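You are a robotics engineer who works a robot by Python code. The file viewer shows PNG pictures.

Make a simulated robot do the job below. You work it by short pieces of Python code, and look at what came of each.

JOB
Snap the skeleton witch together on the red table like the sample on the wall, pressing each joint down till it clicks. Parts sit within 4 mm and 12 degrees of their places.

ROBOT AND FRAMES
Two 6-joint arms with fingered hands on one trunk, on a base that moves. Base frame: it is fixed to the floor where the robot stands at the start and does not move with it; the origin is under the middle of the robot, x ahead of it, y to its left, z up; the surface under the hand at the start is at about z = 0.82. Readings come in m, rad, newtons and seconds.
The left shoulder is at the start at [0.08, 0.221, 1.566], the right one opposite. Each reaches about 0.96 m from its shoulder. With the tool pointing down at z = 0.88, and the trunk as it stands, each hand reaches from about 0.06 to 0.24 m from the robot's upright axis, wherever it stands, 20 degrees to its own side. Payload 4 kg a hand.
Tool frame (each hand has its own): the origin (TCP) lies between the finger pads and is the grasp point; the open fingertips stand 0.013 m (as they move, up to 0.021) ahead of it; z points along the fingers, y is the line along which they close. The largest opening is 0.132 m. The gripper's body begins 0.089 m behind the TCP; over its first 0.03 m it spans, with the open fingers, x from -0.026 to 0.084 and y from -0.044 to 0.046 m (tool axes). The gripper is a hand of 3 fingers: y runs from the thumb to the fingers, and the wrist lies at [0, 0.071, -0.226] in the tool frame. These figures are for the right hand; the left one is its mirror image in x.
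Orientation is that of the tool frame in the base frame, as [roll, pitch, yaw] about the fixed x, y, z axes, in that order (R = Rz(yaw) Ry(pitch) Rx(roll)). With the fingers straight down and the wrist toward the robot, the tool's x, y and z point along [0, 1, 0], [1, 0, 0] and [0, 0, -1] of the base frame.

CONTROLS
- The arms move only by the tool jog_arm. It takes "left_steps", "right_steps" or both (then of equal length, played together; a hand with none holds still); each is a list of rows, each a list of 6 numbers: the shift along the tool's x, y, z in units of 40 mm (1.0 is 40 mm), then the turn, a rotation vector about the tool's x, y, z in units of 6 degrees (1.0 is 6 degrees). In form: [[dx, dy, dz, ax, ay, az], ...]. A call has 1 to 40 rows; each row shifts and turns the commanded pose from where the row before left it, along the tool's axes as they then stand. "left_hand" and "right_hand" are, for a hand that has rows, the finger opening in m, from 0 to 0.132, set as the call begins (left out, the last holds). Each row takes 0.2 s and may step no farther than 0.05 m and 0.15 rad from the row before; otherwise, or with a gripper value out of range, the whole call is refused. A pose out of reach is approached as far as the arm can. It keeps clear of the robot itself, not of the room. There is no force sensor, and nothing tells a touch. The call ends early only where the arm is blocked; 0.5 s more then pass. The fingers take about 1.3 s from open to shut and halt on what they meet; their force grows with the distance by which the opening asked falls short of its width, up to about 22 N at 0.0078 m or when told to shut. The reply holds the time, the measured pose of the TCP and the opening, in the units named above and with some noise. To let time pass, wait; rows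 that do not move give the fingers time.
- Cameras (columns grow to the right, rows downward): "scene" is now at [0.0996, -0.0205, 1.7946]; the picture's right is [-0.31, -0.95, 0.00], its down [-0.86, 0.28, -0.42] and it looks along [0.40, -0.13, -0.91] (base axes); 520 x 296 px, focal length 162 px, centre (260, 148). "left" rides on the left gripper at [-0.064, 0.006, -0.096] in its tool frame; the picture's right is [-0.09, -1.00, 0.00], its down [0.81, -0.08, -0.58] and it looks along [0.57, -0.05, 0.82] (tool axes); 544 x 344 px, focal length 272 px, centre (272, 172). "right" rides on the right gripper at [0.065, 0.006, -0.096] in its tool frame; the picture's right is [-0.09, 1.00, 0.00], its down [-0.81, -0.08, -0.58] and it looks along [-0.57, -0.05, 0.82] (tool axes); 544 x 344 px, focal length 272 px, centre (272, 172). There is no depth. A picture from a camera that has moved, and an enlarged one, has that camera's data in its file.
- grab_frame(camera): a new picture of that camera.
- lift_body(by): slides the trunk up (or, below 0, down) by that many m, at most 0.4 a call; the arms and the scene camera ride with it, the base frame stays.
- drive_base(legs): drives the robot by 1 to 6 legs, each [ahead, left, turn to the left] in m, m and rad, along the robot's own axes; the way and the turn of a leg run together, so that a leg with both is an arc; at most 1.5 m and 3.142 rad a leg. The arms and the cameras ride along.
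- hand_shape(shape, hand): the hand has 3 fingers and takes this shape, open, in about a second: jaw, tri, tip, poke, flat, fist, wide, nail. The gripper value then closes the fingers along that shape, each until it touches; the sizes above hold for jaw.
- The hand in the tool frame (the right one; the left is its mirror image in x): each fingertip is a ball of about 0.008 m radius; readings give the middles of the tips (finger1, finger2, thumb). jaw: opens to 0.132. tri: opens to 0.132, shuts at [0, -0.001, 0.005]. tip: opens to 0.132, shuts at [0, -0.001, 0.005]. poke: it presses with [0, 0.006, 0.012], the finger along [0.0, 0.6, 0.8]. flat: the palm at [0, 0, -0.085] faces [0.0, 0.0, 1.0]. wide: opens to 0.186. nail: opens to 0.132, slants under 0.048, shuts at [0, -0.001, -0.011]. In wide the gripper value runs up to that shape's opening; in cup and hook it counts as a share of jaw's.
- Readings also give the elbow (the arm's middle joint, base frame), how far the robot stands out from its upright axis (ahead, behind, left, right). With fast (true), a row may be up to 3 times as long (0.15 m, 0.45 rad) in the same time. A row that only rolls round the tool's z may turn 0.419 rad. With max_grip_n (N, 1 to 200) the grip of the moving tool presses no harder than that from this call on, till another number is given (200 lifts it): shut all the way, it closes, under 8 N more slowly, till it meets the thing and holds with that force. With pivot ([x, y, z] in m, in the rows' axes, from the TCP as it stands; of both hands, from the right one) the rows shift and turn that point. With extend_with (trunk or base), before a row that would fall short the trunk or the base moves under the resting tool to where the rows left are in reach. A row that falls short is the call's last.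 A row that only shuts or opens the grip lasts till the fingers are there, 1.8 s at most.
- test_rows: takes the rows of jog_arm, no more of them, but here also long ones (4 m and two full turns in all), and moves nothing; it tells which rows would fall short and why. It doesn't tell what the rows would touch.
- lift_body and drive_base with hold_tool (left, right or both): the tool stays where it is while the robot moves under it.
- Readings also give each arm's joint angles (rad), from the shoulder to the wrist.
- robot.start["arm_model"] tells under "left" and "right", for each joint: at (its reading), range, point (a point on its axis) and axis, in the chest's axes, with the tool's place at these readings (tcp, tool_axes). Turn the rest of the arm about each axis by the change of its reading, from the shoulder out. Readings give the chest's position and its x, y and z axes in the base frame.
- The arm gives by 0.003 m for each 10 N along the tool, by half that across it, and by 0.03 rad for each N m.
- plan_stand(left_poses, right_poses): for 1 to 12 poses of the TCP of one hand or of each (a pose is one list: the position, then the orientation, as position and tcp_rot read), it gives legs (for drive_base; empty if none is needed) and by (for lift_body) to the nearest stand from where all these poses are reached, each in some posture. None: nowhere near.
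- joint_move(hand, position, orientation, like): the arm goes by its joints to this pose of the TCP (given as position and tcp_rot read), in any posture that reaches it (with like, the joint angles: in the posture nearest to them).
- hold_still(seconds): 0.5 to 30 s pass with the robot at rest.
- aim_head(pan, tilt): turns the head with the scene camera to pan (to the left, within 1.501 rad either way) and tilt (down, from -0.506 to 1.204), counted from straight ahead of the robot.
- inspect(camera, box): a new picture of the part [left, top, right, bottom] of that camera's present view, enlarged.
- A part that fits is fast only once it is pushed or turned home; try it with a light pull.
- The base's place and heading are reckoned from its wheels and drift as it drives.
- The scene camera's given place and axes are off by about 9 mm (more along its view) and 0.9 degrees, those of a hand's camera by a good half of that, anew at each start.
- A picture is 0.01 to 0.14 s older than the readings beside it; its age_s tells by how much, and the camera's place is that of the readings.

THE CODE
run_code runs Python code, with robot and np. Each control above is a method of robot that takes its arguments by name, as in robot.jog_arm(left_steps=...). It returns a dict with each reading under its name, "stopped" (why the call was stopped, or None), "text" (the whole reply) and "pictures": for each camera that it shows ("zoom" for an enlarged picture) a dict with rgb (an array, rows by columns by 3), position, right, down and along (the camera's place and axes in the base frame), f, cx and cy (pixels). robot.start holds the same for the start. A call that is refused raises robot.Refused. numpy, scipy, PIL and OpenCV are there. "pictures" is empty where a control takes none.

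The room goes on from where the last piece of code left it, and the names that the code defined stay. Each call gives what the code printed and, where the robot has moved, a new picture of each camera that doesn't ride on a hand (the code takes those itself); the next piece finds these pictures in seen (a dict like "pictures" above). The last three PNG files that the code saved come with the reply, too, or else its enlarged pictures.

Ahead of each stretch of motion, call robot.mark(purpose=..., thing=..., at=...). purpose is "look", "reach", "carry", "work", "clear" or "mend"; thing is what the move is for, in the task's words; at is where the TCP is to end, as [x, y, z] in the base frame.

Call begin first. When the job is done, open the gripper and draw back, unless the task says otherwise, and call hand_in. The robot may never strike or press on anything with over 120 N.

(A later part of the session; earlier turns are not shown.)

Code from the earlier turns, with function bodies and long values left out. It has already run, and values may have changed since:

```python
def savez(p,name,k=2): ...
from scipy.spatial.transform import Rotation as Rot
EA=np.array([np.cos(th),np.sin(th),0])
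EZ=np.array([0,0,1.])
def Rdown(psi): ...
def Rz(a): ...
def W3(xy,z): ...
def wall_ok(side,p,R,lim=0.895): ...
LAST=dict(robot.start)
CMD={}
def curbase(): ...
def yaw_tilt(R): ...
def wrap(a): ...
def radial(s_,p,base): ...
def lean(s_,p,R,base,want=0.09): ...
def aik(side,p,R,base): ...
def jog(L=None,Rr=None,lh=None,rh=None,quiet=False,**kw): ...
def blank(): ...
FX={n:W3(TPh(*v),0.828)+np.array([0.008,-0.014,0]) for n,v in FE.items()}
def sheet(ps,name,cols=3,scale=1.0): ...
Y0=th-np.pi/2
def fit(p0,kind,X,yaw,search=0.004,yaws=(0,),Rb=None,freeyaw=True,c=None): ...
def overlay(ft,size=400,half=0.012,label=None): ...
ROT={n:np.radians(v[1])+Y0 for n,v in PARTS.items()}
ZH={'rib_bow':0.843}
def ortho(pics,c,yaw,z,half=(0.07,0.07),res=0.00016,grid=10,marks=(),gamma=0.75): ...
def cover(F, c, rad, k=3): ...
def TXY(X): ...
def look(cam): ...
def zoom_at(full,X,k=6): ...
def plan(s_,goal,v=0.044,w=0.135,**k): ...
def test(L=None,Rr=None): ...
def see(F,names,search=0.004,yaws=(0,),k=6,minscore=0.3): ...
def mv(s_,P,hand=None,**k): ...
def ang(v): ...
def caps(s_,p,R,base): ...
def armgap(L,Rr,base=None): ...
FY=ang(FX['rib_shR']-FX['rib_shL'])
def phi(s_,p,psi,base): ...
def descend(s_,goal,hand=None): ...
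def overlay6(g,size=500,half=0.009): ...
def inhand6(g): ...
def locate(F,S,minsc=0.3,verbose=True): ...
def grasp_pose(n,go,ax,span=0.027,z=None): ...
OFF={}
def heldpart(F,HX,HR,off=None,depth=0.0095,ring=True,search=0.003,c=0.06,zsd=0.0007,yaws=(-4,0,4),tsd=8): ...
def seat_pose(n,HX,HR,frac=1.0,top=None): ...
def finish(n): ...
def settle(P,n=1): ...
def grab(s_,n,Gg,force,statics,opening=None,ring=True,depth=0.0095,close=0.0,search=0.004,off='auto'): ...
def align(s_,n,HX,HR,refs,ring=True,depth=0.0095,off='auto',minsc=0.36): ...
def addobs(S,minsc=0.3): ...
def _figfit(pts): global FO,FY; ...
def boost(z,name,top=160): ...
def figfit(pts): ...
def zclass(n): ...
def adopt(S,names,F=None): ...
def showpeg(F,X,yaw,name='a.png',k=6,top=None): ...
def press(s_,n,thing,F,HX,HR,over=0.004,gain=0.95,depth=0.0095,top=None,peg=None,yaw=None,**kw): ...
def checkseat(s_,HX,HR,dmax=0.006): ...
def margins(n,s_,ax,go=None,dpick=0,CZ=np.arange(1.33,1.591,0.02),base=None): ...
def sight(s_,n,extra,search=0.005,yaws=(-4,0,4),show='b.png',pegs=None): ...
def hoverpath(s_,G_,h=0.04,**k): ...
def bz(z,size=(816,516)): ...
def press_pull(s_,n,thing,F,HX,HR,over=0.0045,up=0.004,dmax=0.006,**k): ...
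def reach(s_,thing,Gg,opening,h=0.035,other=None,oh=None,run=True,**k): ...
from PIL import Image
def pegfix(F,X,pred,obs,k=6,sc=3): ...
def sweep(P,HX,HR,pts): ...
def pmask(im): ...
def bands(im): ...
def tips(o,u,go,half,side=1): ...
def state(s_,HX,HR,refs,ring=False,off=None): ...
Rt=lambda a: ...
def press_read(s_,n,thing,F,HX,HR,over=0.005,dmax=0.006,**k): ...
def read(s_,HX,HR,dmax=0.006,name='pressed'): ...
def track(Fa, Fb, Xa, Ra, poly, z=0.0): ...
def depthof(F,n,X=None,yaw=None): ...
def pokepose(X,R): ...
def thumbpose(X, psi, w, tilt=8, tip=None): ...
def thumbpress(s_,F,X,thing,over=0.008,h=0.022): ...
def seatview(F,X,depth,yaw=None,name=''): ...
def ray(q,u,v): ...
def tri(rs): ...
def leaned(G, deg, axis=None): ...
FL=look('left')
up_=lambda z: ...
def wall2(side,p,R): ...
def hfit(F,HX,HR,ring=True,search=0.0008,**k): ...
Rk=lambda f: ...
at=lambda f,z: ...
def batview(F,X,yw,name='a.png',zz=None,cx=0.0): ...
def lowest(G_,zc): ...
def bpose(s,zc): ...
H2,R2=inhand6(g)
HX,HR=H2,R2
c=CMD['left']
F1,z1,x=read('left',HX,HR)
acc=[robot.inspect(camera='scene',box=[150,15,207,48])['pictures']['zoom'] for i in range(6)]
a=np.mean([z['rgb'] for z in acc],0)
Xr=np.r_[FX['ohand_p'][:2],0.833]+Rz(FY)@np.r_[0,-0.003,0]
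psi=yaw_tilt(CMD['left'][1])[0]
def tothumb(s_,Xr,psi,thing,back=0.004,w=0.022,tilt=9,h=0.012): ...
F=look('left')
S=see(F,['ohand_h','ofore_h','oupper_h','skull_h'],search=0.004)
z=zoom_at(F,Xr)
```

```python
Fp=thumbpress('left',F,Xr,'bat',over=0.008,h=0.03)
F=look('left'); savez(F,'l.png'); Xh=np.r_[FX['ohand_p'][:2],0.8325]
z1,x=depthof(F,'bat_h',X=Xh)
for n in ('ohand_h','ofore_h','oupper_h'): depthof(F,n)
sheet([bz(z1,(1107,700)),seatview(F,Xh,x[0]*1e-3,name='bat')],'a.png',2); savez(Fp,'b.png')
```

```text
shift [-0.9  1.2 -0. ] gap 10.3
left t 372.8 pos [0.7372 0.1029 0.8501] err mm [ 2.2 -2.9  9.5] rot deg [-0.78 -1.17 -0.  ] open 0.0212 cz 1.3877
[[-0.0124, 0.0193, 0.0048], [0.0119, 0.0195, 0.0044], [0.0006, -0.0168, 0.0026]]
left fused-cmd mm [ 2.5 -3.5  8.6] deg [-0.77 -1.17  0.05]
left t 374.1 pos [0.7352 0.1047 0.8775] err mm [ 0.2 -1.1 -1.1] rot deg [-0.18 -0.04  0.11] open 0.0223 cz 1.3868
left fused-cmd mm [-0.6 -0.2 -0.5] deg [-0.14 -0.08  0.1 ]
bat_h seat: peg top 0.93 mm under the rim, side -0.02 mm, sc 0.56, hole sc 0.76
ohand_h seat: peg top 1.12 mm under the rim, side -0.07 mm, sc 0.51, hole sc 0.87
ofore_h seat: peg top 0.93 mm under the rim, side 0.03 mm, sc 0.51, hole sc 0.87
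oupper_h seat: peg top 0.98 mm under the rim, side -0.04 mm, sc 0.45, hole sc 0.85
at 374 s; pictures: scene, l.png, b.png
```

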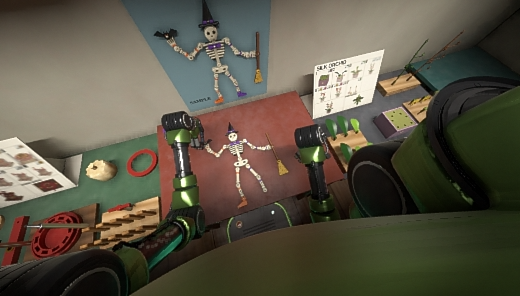

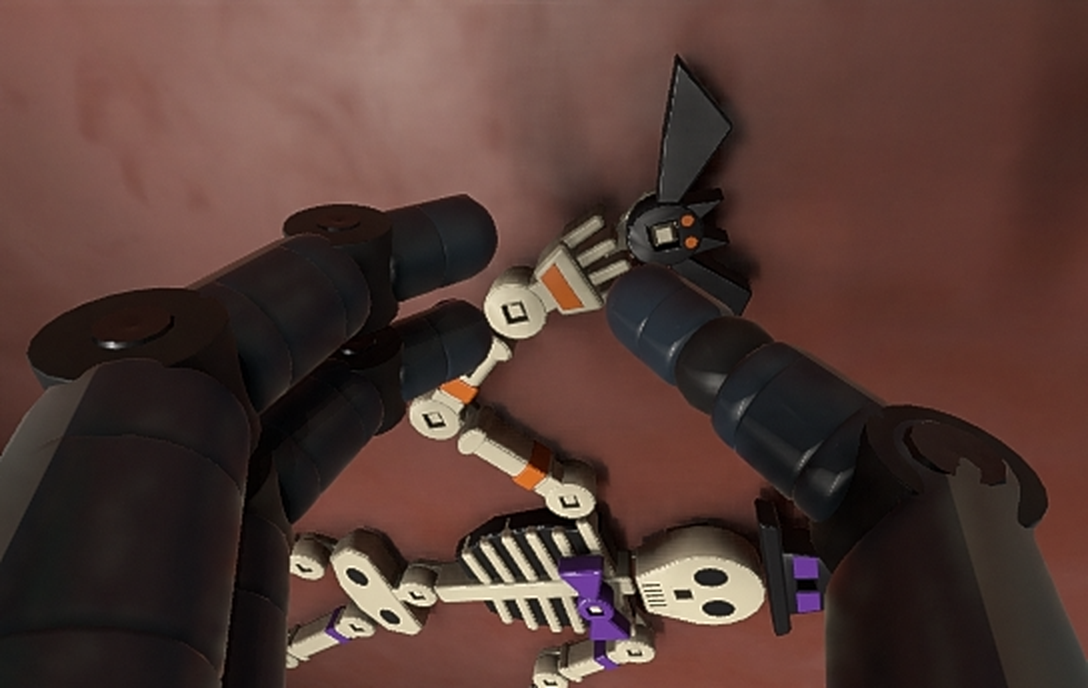

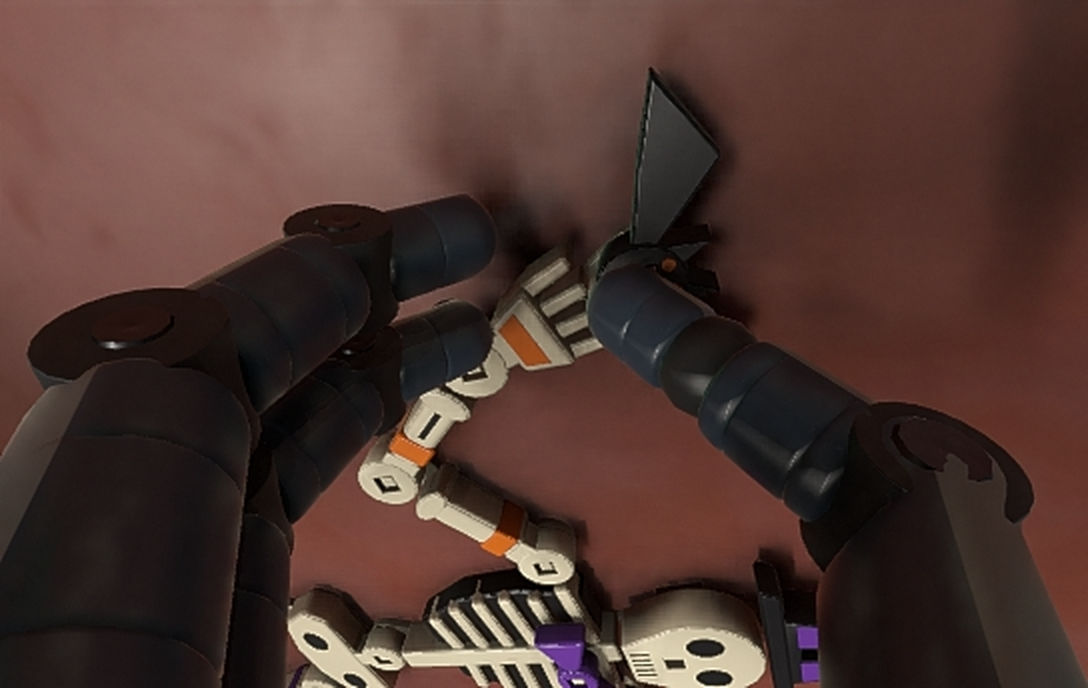

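```python
FX['bat_h']=np.r_[FX['ohand_p'][:2],ZH['ring']]; ROT['bat']=FY; ZH['bat_h']=ZH['ring']
f=fit(zoom_at(F,FX['bat_h']),'h',FX['bat_h'],FY,search=0.002,yaws=(-4,0,4)); print('bat yaw',np.degrees(f['yaw']-Y0),'figure',np.degrees(FY-Y0))
finish('bat')
gpf=np.array([19.5,-21.3]); Gg=leaned(grasp_pose('pfoot',gpf,0,0.06,z=0.8368),4)
print('wall',wall_ok('left',*Gg,0.920),'margin',aik('left',*Gg,curbase())[1])
Gh=leaned(grasp_pose('pfoot',gpf,0,0.06,z=0.8368+0.035),6); Gh=(Gh[0]-EA*0.004,Gh[1])
P=settle(plan('left',Gh,up=0.008,down=0.008,w=0.145,via=[W3((-0.44,0.76),0.885)]))
print(np.round([np.r_[TXY(p)*1e3,p[2]*1e3,np.degrees(np.linalg.norm(yaw_tilt(R)[1])),wall_ok('left',p,R,0.914)*1e3] for p,R in P]).astype(int).tolist(),armgap(P,None),test(P,None))
print([(np.round(np.r_[TXY(a),a[2]]*1e3).tolist(),np.round(np.r_[TXY(b),b[2]]*1e3).tolist(),r_) for a,b,r_ in caps('left',*Gg,curbase())])
# the bare wall, from the left picture taken at the parking place
Image.fromarray(FL['rgb']).resize((1088,688),Image.LANCZOS).save('l.png')
```

```text
bat yaw -0.9205475818104141 figure 0.861030102406468
figure at [-139.   650.2] yaw 0.86 {'rib_shL': [0.0, -0.0], 'rib_neck': [0.0, 0.0]}
wall 0.0034613167181533067 margin 0.223297573624599
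left rows 10 min margin 0.15 max dq 0.20 zmin 0.872 wall -0.014 qend [ 0.29  0.67  0.    0.95  0.7  -1.64  1.39]
[[-306, 685, 884, 9, 167], [-323, 696, 885, 7, 155], [-350, 715, 885, 6, 132], [-378, 735, 884, 4, 107], [-405, 756, 884, 3, 83], [-430, 778, 882, 2, 59], [-451, 797, 881, 3, 37], [-468, 815, 879, 4, 20], [-477, 825, 877, 6, 10], [-481, 830, 872, 6, 5], [-481, 830, 872, 6, 5]] 0.31916099379454027 True
[([-375.0, 218.0, 1387.0], [-453.0, 489.0, 1137.0], 0.06), ([-453.0, 489.0, 1137.0], [-547.0, 812.0, 1063.0], 0.06), ([-547.0, 812.0, 1063.0], [-473.0, 826.0, 961.0], 0.05), ([-519.0, 826.0, 897.0], [-501.0, 832.0, 837.0], 0.03), ([-435.0, 835.0, 896.0], [-461.0, 836.0, 837.0], 0.02), ([-473.0, 826.0, 961.0], [-492.0, 894.0, 941.0], 0.022)]
at 374 s; pictures: scene, l.png
```

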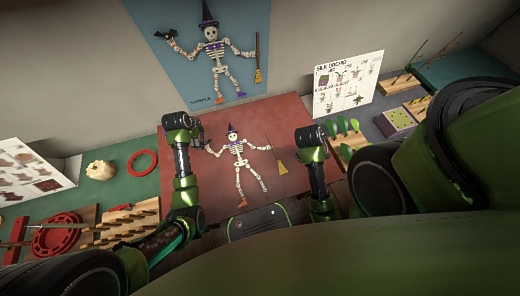

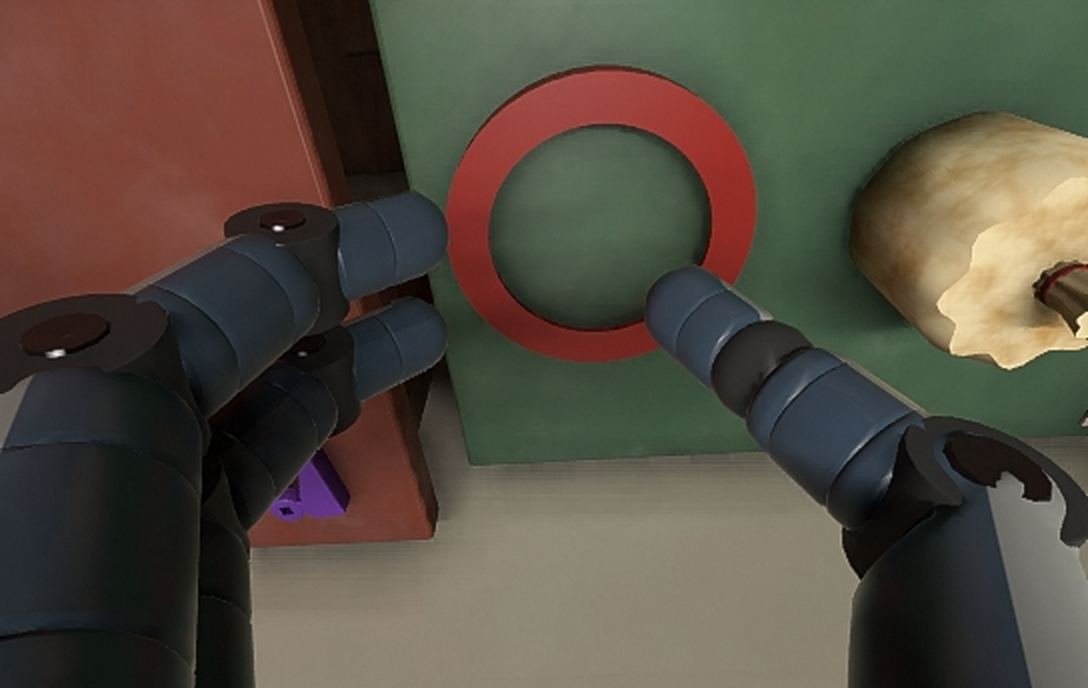

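```python
S=see(F,['bat_h','ohand_h','ofore_h','oupper_h','skull_h','pelvis_h'],search=0.003)
v=S['bat_h']['X']-S['ohand_h']['X']; print('hand line yaw',np.degrees(wrap(ang(v)-ang(OFF['ohand'])-Y0)))
o=ortho(cover(F,S['bat_h']['X'],0.05),S['bat_h']['X'],FY,0.8320,half=(0.055,0.055),res=0.0001,gamma=0.55,marks=[(-38.4,9.5,0.7),(-21.7,18.7,0.7),(38.4,9.5,0.7),(21.7,18.7,0.7),(-5.8,15,0.7),(5.8,15,0.7)])
Image.fromarray(o['rgb']).save('a.png')
```

```text
bat_h sc 0.61 d mm [ 0.09 -1.36  0.  ] yaw -0.8
ohand_h sc 0.72 d mm [-0.07 -0.61  0.  ] yaw 0.3
ofore_h sc 0.72 d mm [-0.47 -0.05  0.  ] yaw 0.6
oupper_h sc 0.73 d mm [-0.63 -0.16  0.  ] yaw 1.0
skull_h sc 0.77 d mm [-0.53  0.04  0.  ] yaw 0.4
pelvis_h sc 0.63 d mm [-0.84  0.04  0.  ] yaw 1.7
hand line yaw -0.04167567755160948
at 374 s; pictures: a.png
```

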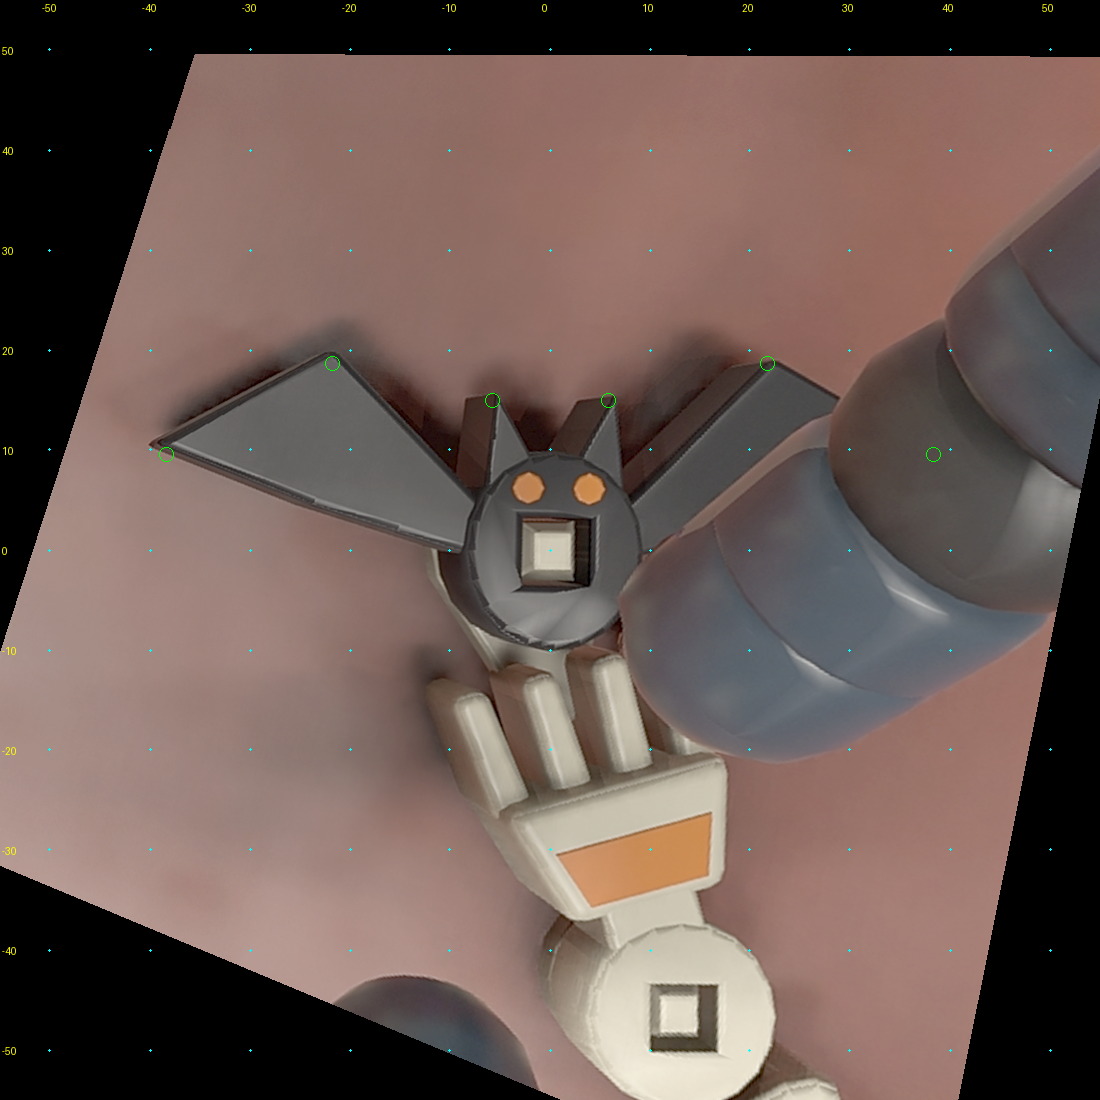

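```python
robot.mark(purpose='reach',thing='purple foot',at=[float(x) for x in Gg[0]])
r=jog(P,None,lh=0.024); print(r['left_fingertips'])
F=look('left'); savez(F,'l.png'); p,R=F['T']
g=heldpart(F,R.T@(FX['pfoot_h']-p),R.T@Rz(ROT['pfoot']),None,search=0.005,c=0.04,tsd=2)
print(np.round(Rz(ROT['pfoot']).T@(g['X']-FX['pfoot_h'])*1e3,2)); sheet([overlay6(g,400,0.012)],'b.png',1)
tp=[Rz(ROT['pfoot']).T@(p+R@np.array(t)-FX['pfoot_h'])*1e3 for t in LAST['left_fingertips']]; print(np.round(tp,1))
o=ortho(cover(F,FX['pfoot_h']+Rz(ROT['pfoot'])@np.r_[0.015,-0.015,0],0.04),FX['pfoot_h'],ROT['pfoot'],0.8334,half=(0.055,0.05),res=0.0001,marks=[(t[0],t[1],8) for t in tp])
Image.fromarray(o['rgb']).save('a.png')
```

```text
left t 376.9 pos [0.9283 0.2448 0.8714] err mm [-0.1  2.5 -0.4] rot deg [-0.04 -0.22  0.13] open 0.0242 cz 1.3885
[[-0.0119, 0.0201, 0.0054], [0.0129, 0.0203, 0.0056], [0.0004, -0.0215, 0.003]]
left fused-cmd mm [ 0.5  1.  -0. ] deg [-0.06 -0.26  0.14]
sc 0.93 top(tool) [-19.19 -22.92  39.53] bottom(tool) [-18.22 -23.11  48.97] lean toward tool x,y deg [-5.8  1.1] world z 0.8343 yaw 275.6
[-0.31 -0.4   0.91]
[[ 10.8 -43.   34.5]
 [ 35.5 -43.1  31.6]
 [ 23.1  -1.4  35.1]]
at 377 s; pictures: scene, l.png, b.png, a.png
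```

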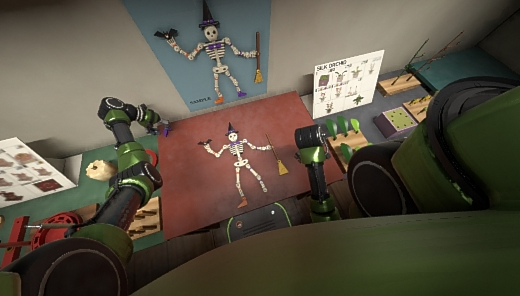

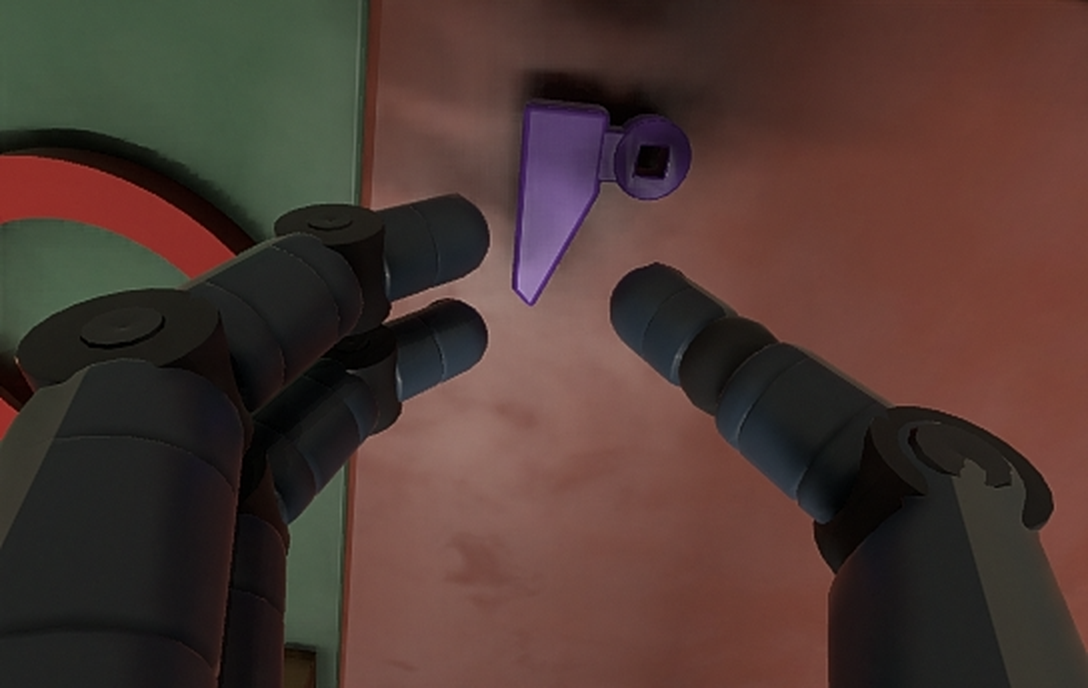

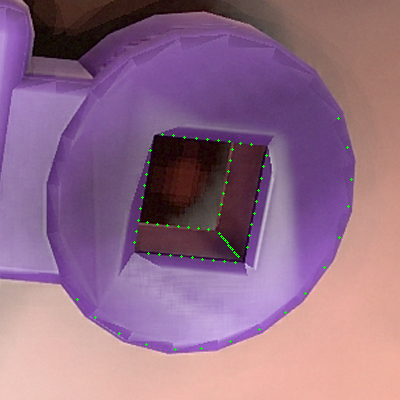

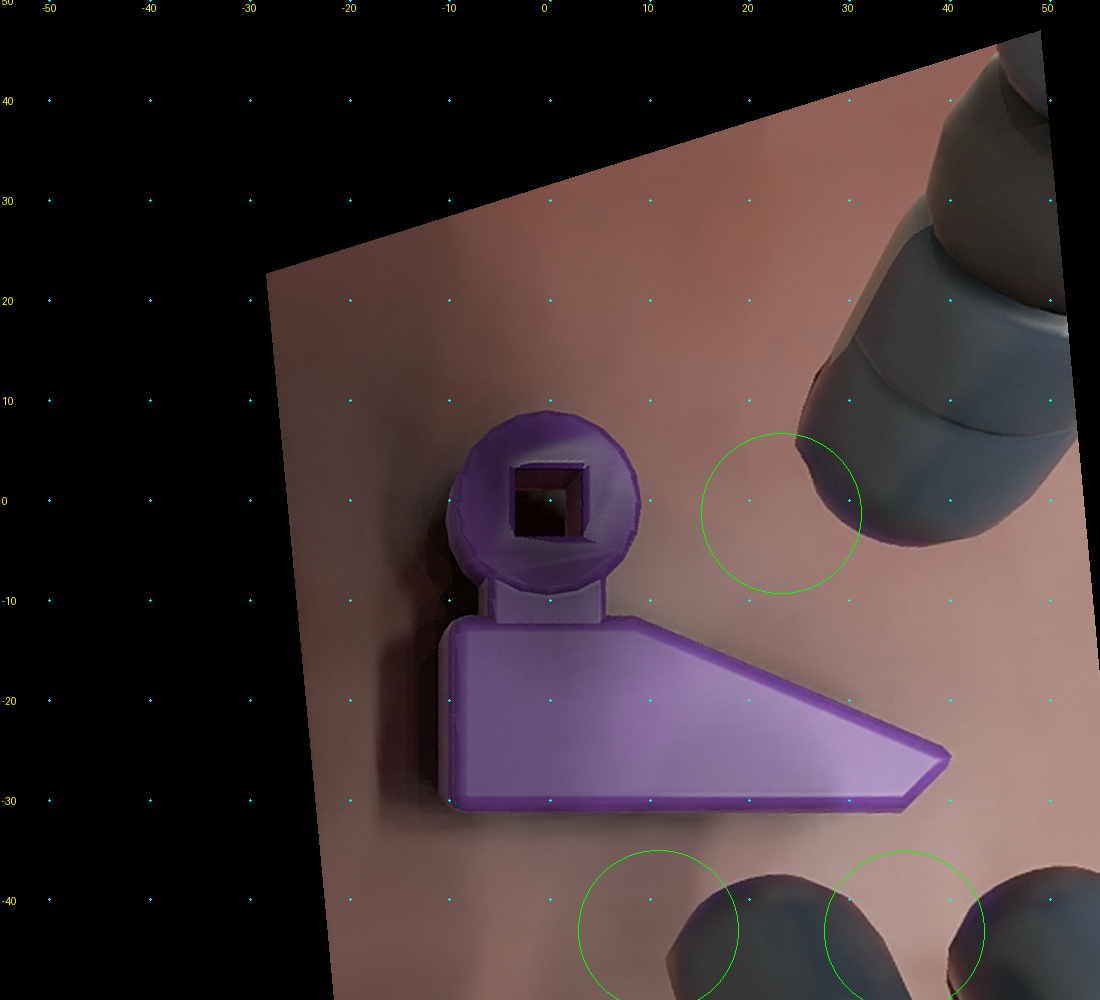

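```python
CMD['left']=F['T']; FX['pfoot_h'][:2]=g['X'][:2]
gpf=np.array([19.3,-21.0]); Gg=leaned(grasp_pose('pfoot',gpf,0,0.06,z=0.8370),4); print('wall',wall_ok('left',*Gg,0.920))
descend('left',Gg)
r=mv('left',[CMD['left']],hand=0.0,max_grip_n=14); print(r['left_fingertips'])
Fa=look('left'); savez(Fa,'l.png'); p,R=Fa['T']; print('TCP z',p[2])
g=heldpart(Fa,R.T@(FX['pfoot_h']-p),R.T@Rz(ROT['pfoot']),None,search=0.005,c=0.04); g=hfit(Fa,*inhand6(g)); HX,HR=inhand6(g)
sheet([overlay6(g,400,0.012)],'b.png',1)
X=g['X']; yw=ang(g['R'][:,0]); tp=[Rz(yw).T@(p+R@np.array(t)-X)*1e3 for t in LAST['left_fingertips']]; print(np.round(tp,1))
o=ortho(cover(Fa,X+Rz(yw)@np.r_[0.015,-0.015,0],0.04),X,yw,X[2],half=(0.055,0.05),res=0.00012,marks=[(t[0],t[1],8) for t in tp]); Image.fromarray(o['rgb']).save('a.png')
```

```text
wall 0.0029656500564684274
left t 378.1 pos [0.9316 0.2394 0.8367] err mm [-1.2 -1.9 -0.3] rot deg [-0.16  0.34  0.13] open 0.0242 cz 1.3885
left t 379.5 pos [0.9316 0.2394 0.8367] err mm [-1.2 -1.9 -0.3] rot deg [-0.16  0.34  0.13] open 0.0131 cz 1.3885
[[-0.0119, 0.0139, 0.0051], [0.0126, 0.0116, 0.005], [-0.0002, -0.0144, 0.0031]]
left fused-cmd mm [-1.5 -2.5 -0.3] deg [-0.18  0.29  0.18]
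TCP z 0.8366804098756393
sc 0.90 top(tool) [-21.79 -21.32   2.94] bottom(tool) [-20.86 -21.97  12.37] lean toward tool x,y deg [-5.6  3.9] world z 0.8349 yaw 281.7
sc 0.91 top(tool) [-21.98 -21.16   2.38] bottom(tool) [-21.06 -21.8   11.81] lean toward tool x,y deg [-5.5  3.9] world z 0.8355 yaw 281.7
sc 0.89 top(tool) [-21.9  -21.22   2.59] bottom(tool) [-20.99 -21.86  12.03] lean toward tool x,y deg [-5.5  3.8] world z 0.8353 yaw 281.6
sc 0.90 top(tool) [-21.92 -21.2    2.53] bottom(tool) [-21.01 -21.84  11.96] lean toward tool x,y deg [-5.5  3.8] world z 0.8354 yaw 281.7
sc 0.90 top(tool) [-21.95 -21.18   2.45] bottom(tool) [-21.04 -21.8   11.88] lean toward tool x,y deg [-5.5  3.8] world z 0.8354 yaw 281.6
sc 0.91 top(tool) [-21.94 -21.19   2.5 ] bottom(tool) [-21.02 -21.83  11.93] lean toward tool x,y deg [-5.5  3.8] world z 0.8354 yaw 281.7
[[  6.5 -35.9  -2.9]
 [ 31.  -36.   -4.4]
 [ 20.9  -8.8  -1.9]]
at 380 s; pictures: scene, l.png, b.png, a.png
```

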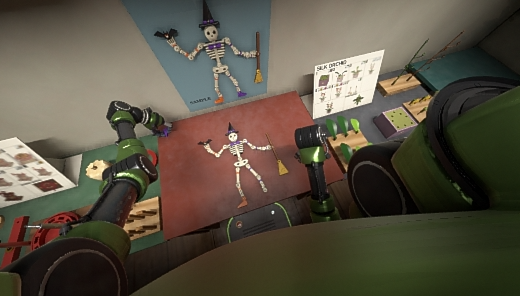

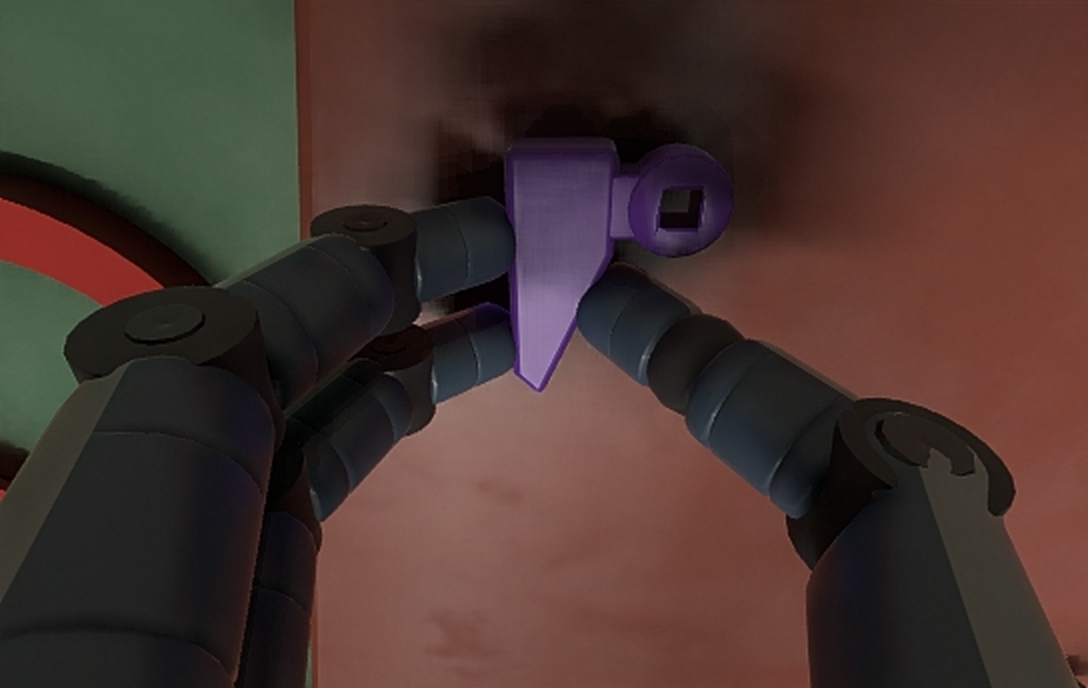

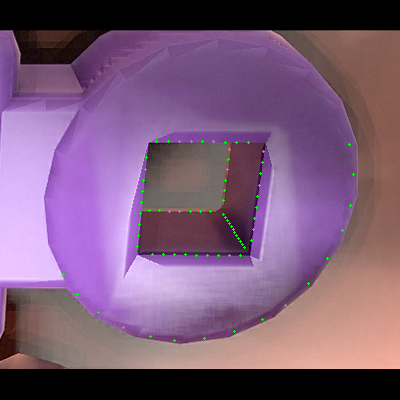

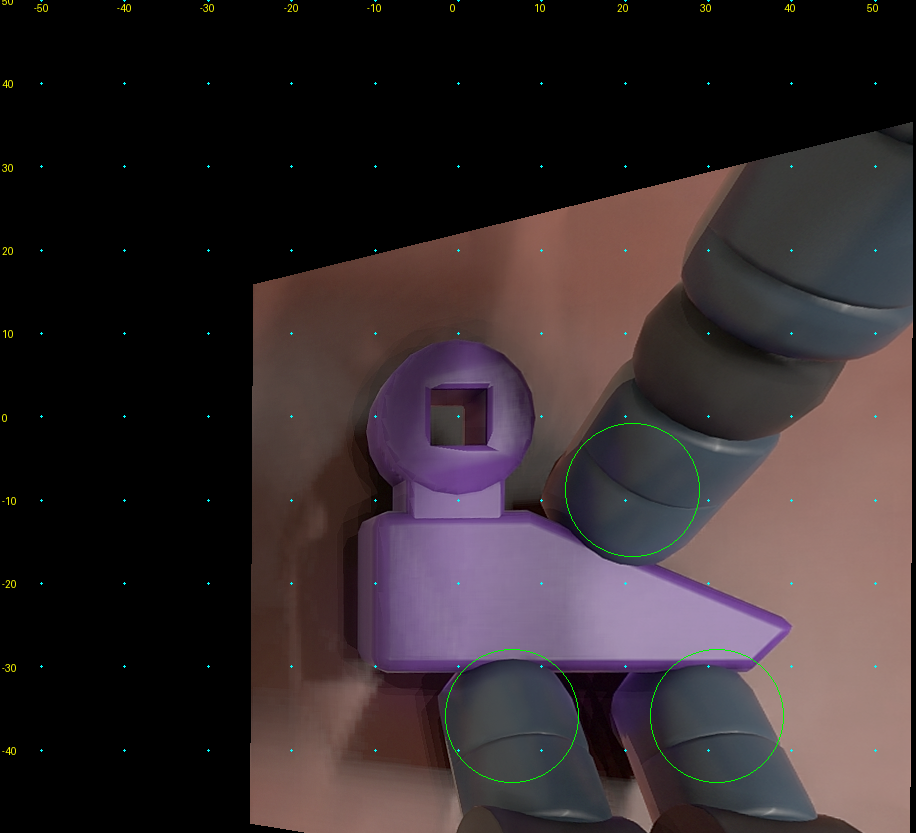

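```python
seat=seat_pose('pfoot',HX,HR,0.7); print(np.round(TXY(seat[0])*1e3),aik('left',*seat,curbase())[1],phi('left',seat[0],yaw_tilt(seat[1])[0],curbase()))
hv=(seat[0]+EZ*0.019,seat[1]); c0=CMD['left']
U=[(c0[0]+EZ*0.004,c0[1]),(c0[0]+EZ*0.012-EA*0.002,c0[1])]; CMD['left']=U[-1]
P=U+plan('left',(hv[0]+EZ*0.003,hv[1]),up=0.035,down=0.03,w=0.147,v=0.042,via=[W3((-0.42,0.70),0.895)])+[hv,hv]; CMD['left']=c0
print(len(P),np.round([np.r_[TXY(p)*1e3,p[2]*1e3,np.degrees(np.linalg.norm(yaw_tilt(R)[1])),wall_ok('left',p,R,0.920)*1e3] for p,R in P]).astype(int).tolist())
print([round(armgap([a],None)*1e3) for a in P], test(P,None) if len(P)<=40 else None); blank()
```

```text
[-47. 350.] 0.35366358984868485 -116.58636942964341
left rows 38 min margin 0.07 max dq 0.12 zmin 0.857 wall -0.017 qend [-1.36 -0.08  0.    1.97 -0.65 -1.71 -2.04]
42 [[-481, 835, 841, 4, 3], [-481, 833, 849, 4, 5], [-480, 831, 865, 4, 8], [-476, 825, 871, 6, 15], [-472, 819, 874, 8, 25], [-467, 812, 876, 11, 38], [-462, 804, 878, 15, 55], [-456, 796, 879, 19, 74], [-450, 788, 881, 24, 95], [-443, 779, 882, 28, 117], [-435, 769, 883, 32, 139], [-426, 757, 883, 35, 162], [-416, 745, 884, 38, 185], [-405, 732, 885, 39, 208], [-393, 718, 886, 41, 232], [-381, 703, 886, 41, 250], [-368, 688, 887, 41, 265], [-354, 672, 887, 40, 280], [-340, 656, 887, 40, 296], [-326, 640, 887, 39, 311], [-311, 623, 888, 38, 326], [-296, 607, 888, 37, 339], [-281, 590, 888, 35, 352], [-265, 573, 888, 33, 365], [-249, 556, 888, 31, 378], [-234, 540, 887, 28, 389], [-219, 524, 887, 25, 399], [-203, 508, 887, 23, 410], [-188, 492, 887, 20, 419], [-173, 476, 886, 16, 428], [-159, 461, 886, 13, 436], [-144, 446, 885, 10, 445], [-130, 432, 884, 7, 454], [-116, 417, 883, 4, 464], [-102, 403, 882, 1, 474], [-88, 390, 881, 1, 484], [-75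, 377, 879, 3, 495], [-63, 365, 876, 4, 505], [-52, 355, 871, 5, 515], [-47, 350, 857, 5, 520], [-47, 350, 854, 5, 520], [-47, 350, 854, 5, 520]]
[322, 322, 322, 322, 322, 322, 322, 322, 322, 322, 322, 322, 322, 322, 321, 321, 320, 319, 303, 282, 260, 240, 221, 204, 188, 171, 155, 140, 126, 110, 94, 78, 63, 49, 35, 22, 13, 7, -1, -8, -8, -8] None
at 380 s; pictures: _.png
```

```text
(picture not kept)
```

```python
pc_=lambda s_,G_:print(s_,[(np.round(np.r_[TXY(a),a[2]]*1e3).tolist(),np.round(np.r_[TXY(b),b[2]]*1e3).tolist(),r_) for a,b,r_ in caps(s_,*G_,curbase())])
pc_('left',seat); pc_('right',CMD['right'])
gpT=thumbpose(np.r_[FX['pshin_p'][:2],0.834],yaw_tilt(seat[1])[0],0.024,tilt=7); print(aik('left',*gpT,curbase())[1])
for xy in ((0.24,0.50),(0.26,0.58),(0.28,0.50),(0.22,0.62)):
    for zz in (0.93,0.96):
        for ph in (130,150):
            pk=W3(xy,zz); G_=(pk,Rdown(radial('right',pk,curbase())+np.pi/2+np.radians(ph)))
            print(xy,zz,ph,'m %.2f'%aik('right',*G_,curbase())[1],'gap %.3f %.3f'%(armgap([seat],[G_]),armgap([gpT],[G_])))
zs=robot.inspect(camera='scene',box=[290,90,420,190])['pictures']['zoom']; Image.fromarray(zs['rgb']).resize((1040,int(1040*zs['rgb'].shape[0]/zs['rgb'].shape[1])),Image.BICUBIC).save('a.png')
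```

```text
left [([-375.0, 218.0, 1388.0], [-369.0, 219.0, 1012.0], 0.06), ([-369.0, 219.0, 1012.0], [-36.0, 288.0, 1064.0], 0.06), ([-36.0, 288.0, 1064.0], [-37.0, 360.0, 960.0], 0.05), ([-46.0, 312.0, 897.0], [-48.0, 330.0, 836.0], 0.03), ([-39.0, 397.0, 893.0], [-45.0, 370.0, 834.0], 0.02), ([-37.0, 360.0, 960.0], [-108.0, 354.0, 940.0], 0.022)]
right [([67.0, 216.0, 1388.0], [54.0, 105.0, 1028.0], 0.06), ([54.0, 105.0, 1028.0], [93.0, 428.0, 1141.0], 0.06), ([93.0, 428.0, 1141.0], [165.0, 452.0, 1040.0], 0.05), ([122.0, 437.0, 975.0], [141.0, 444.0, 915.0], 0.03), ([203.0, 464.0, 975.0], [179.0, 456.0, 915.0], 0.02), ([165.0, 452.0, 1040.0], [176.0, 384.0, 1015.0], 0.022)]
0.379642928273483
(0.24, 0.5) 0.93 130 m 0.30 gap 0.006 0.048
(0.24, 0.5) 0.93 150 m 0.26 gap 0.006 0.049
(0.24, 0.5) 0.96 130 m 0.24 gap 0.006 0.048
(0.24, 0.5) 0.96 150 m 0.20 gap 0.007 0.049
(0.26, 0.58) 0.93 130 m 0.35 gap 0.003 0.044
(0.26, 0.58) 0.93 150 m 0.39 gap 0.004 0.046
(0.26, 0.58) 0.96 130 m 0.27 gap 0.005 0.045
(0.26, 0.58) 0.96 150 m 0.36 gap 0.005 0.046
(0.28, 0.5) 0.93 130 m 0.32 gap 0.007 0.050
(0.28, 0.5) 0.93 150 m 0.31 gap 0.009 0.052
(0.28, 0.5) 0.96 130 m 0.24 gap 0.006 0.049
(0.28, 0.5) 0.96 150 m 0.25 gap 0.007 0.050
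(0.22, 0.62) 0.93 130 m 0.36 gap -0.002 0.038
(0.22, 0.62) 0.93 150 m 0.39 gap -0.001 0.040
(0.22, 0.62) 0.96 130 m 0.29 gap 0.001 0.038
(0.22, 0.62) 0.96 150 m 0.36 gap 0.001 0.040
at 380 s; pictures: a.png
```

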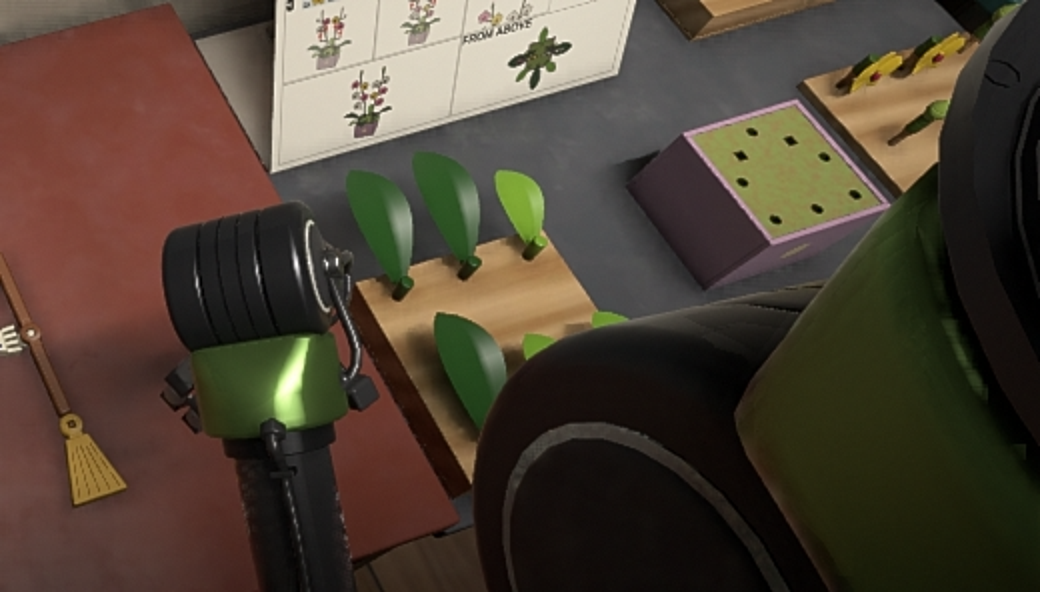

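```python
best=[]
for x in (0.14,0.18,0.22):
  for y in (0.68,0.72,0.76,0.80):
    for zz in (0.93,0.98,1.03):
      for ph in (130,150,165):
        pk=W3((x,y),zz); R_=Rdown(radial('right',pk,curbase())+np.pi/2+np.radians(ph)); R_,tl=lean('right',pk,R_,curbase(),0.1); G_=(pk,R_)
        m=aik('right',*G_,curbase())[1]
        if m>0.08 and wall_ok('right',*G_,0.90)>0.02: best.append((round(armgap([seat],[G_]),3),x,y,zz,ph,tl,round(m,2),round(wall_ok('right',*G_,0.90),3)))
best.sort(reverse=True); print(*best[:14],sep='\n'); blank()
```

```text
(np.float64(0.088), 0.22, 0.8, 1.03, 130, np.float64(0.0), np.float64(0.35), np.float64(0.055))
(np.float64(0.082), 0.22, 0.8, 1.03, 150, np.float64(0.0), np.float64(0.34), np.float64(0.055))
(np.float64(0.081), 0.22, 0.8, 1.03, 165, np.float64(0.0), np.float64(0.1), np.float64(0.055))
(np.float64(0.076), 0.22, 0.8, 0.98, 130, np.float64(0.0), np.float64(0.45), np.float64(0.055))
(np.float64(0.076), 0.18, 0.8, 1.03, 130, np.float64(0.0), np.float64(0.33), np.float64(0.055))
(np.float64(0.07), 0.18, 0.8, 1.03, 150, np.float64(0.0), np.float64(0.34), np.float64(0.055))
(np.float64(0.069), 0.22, 0.8, 0.98, 150, np.float64(0.0), np.float64(0.39), np.float64(0.055))
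(np.float64(0.069), 0.18, 0.8, 1.03, 165, np.float64(0.0), np.float64(0.1), np.float64(0.055))
(np.float64(0.068), 0.22, 0.8, 0.98, 165, np.float64(0.0), np.float64(0.13), np.float64(0.055))
(np.float64(0.068), 0.22, 0.8, 0.93, 130, np.float64(0.0), np.float64(0.55), np.float64(0.055))
(np.float64(0.068), 0.22, 0.76, 1.03, 130, np.float64(0.0), np.float64(0.28), np.float64(0.095))
(np.float64(0.066), 0.14, 0.8, 1.03, 130, np.float64(0.0), np.float64(0.32), np.float64(0.055))
(np.float64(0.064), 0.18, 0.8, 0.98, 130, np.float64(0.0), np.float64(0.43), np.float64(0.055))
(np.float64(0.063), 0.22, 0.76, 1.03, 150, np.float64(0.0), np.float64(0.32), np.float64(0.095))
at 380 s; pictures: _.png
```

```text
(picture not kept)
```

```python
pk=W3((0.19,0.78),1.01); GK=(pk,Rdown(radial('right',pk,curbase())+np.pi/2+np.radians(130)))
PR=settle(plan('right',GK,w=0.1,v=0.03))
PLc=[(c0[0]+EZ*0.007,c0[1])]+P[2:-1]; print(len(PLc),len(PR))
PR=[CMD['right']]*8+PR
gap=armgap(PLc,PR); print('gap',gap,'wall',min(wall_ok('right',*G_,0.90) for G_ in PR))
if gap>0.05 and test(PLc,PR):
    robot.mark(purpose='carry',thing='purple foot',at=[float(x) for x in seat[0]])
    r=jog(PLc,PR); print(r['left_fingertips'])
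    F=look('left'); savez(F,'l.png'); S=see(F,['pshin_h','pshin_p','ofoot_h','oshin_h'],search=0.004); locate(F,{k:S[k] for k in ('pshin_h',) if k in S},0.36)
    g=heldpart(F,HX,HR,None,search=0.003,c=0.04); g=hfit(F,*inhand6(g)); HX,HR=inhand6(g); bot=g['X']-g['R'][:,2]*0.0095
    print('HX',np.round(HX*1e3,2),'peg-bottom',np.round((FX['pshin_p']-bot)*1e3,2),'tilt',np.round(np.degrees(g['R'][:2,2]),1),'yaw err %.2f'%np.degrees(wrap(ang(g['R'][:,0])-FY)))
    sheet([overlay(f,350) for f in S.values()]+[overlay6(g,350,0.011)],'a.png',5); z=showpeg(F,FX['pshin_p'],FY,'b.png')
else: blank()
```

```text
right rows 14 min margin 0.17 max dq 0.09 zmin 0.918 wall 0.070 qend [ 0.11  0.54  0.    1.59 -0.57 -1.66 -2.36]
40 15
gap 0.047152476826555184 wall 0.07499999999999984
at 380 s; pictures: _.png
```

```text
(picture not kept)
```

```python
gs_=[round(armgap([a],[PR[min(i,len(PR)-1)]])*1e3) for i,a in enumerate(PLc)]; print(gs_, armgap([seat],[GK]))
if min(gs_)>=45 and test(PLc,PR):
    robot.mark(purpose='carry',thing='purple foot',at=[float(x) for x in seat[0]])
    r=jog(PLc,PR); print(r['left_fingertips'])
    F=look('left'); savez(F,'l.png'); S=see(F,['pshin_h','pshin_p','ofoot_h','oshin_h'],search=0.004); locate(F,{k:S[k] for k in ('pshin_h',) if k in S},0.36)
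    g=heldpart(F,HX,HR,None,search=0.003,c=0.04); g=hfit(F,*inhand6(g)); HX,HR=inhand6(g); bot=g['X']-g['R'][:,2]*0.0095
    print('HX',np.round(HX*1e3,2),'peg-bottom',np.round((FX['pshin_p']-bot)*1e3,2),'tilt',np.round(np.degrees(g['R'][:2,2]),1),'yaw err %.2f'%np.degrees(wrap(ang(g['R'][:,0])-FY)))
    sheet([overlay(f,350) for f in S.values()]+[overlay6(g,350,0.011)],'a.png',5); z=showpeg(F,FX['pshin_p'],FY,'b.png')
else: blank()
```

```text
[322, 322, 322, 322, 322, 322, 322, 322, 322, 322, 322, 322, 322, 322, 322, 322, 315, 294, 273, 253, 234, 217, 200, 184, 169, 154, 140, 127, 114, 101, 89, 76, 65, 56, 50, 47, 48, 49, 53, 54] 0.06328511941095427
left t 388.2 pos [ 0.3486 -0.0501  0.8573] err mm [-0.9 -1.9  2.9] rot deg [0.28 0.23 0.15] open 0.013 cz 1.3873
right t 388.2 pos [ 0.7014 -0.3891  1.0101] err mm [0.2 1.8 0.1] rot deg [ 0.05 -0.05  0.07] open 0.0696 cz 1.3873
[[-0.0129, 0.0129, 0.005], [0.0126, 0.0116, 0.005], [-0.0005, -0.0153, 0.0034]]
left fused-cmd mm [-0.3 -2.9  2.9] deg [0.27 0.21 0.12]
pshin_h sc 0.62 d mm [-0.16  0.45  0.  ] yaw 0.9
pshin_p sc 0.12 d mm [-0.32  1.54  0.  ] yaw 0.8
locate: corr mm [ 0.11 -0.42  0.07] mrad [-0.01 -0.01 -0.03] res {'pshin_h': np.float64(0.0)} vs cmd [-0.16 -3.37  2.93]
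sc 0.71 top(tool) [-23.16 -21.5    1.41] bottom(tool) [-21.94 -21.85  10.83] lean toward tool x,y deg [-7.4  2.1] world z 0.8565 yaw 1.0
sc 0.72 top(tool) [-23.22 -21.45   1.22] bottom(tool) [-22.01 -21.8   10.64] lean toward tool x,y deg [-7.3  2.1] world z 0.8567 yaw 0.9
sc 0.73 top(tool) [-23.25 -21.42   1.15] bottom(tool) [-22.03 -21.77  10.56] lean toward tool x,y deg [-7.3  2.1] world z 0.8567 yaw 0.9
sc 0.75 top(tool) [-23.72 -20.64  -0.21] bottom(tool) [-22.57 -21.34   9.19] lean toward tool x,y deg [-6.9  4.2] world z 0.8582 yaw 0.5
sc 0.72 top(tool) [-23.27 -21.4    1.09] bottom(tool) [-22.06 -21.75  10.5 ] lean toward tool x,y deg [-7.3  2.1] world z 0.8568 yaw 0.8
sc 0.72 top(tool) [-23.27 -21.4    1.07] bottom(tool) [-22.06 -21.75  10.49] lean toward tool x,y deg [-7.3  2.1] world z 0.8568 yaw 0.9
HX [-23.72 -20.64  -0.21] peg-bottom [  0.     2.19 -16.4 ] tilt [-0.2  3.1] yaw err -0.34
at 388 s; pictures: scene, l.png, a.png, b.png
```

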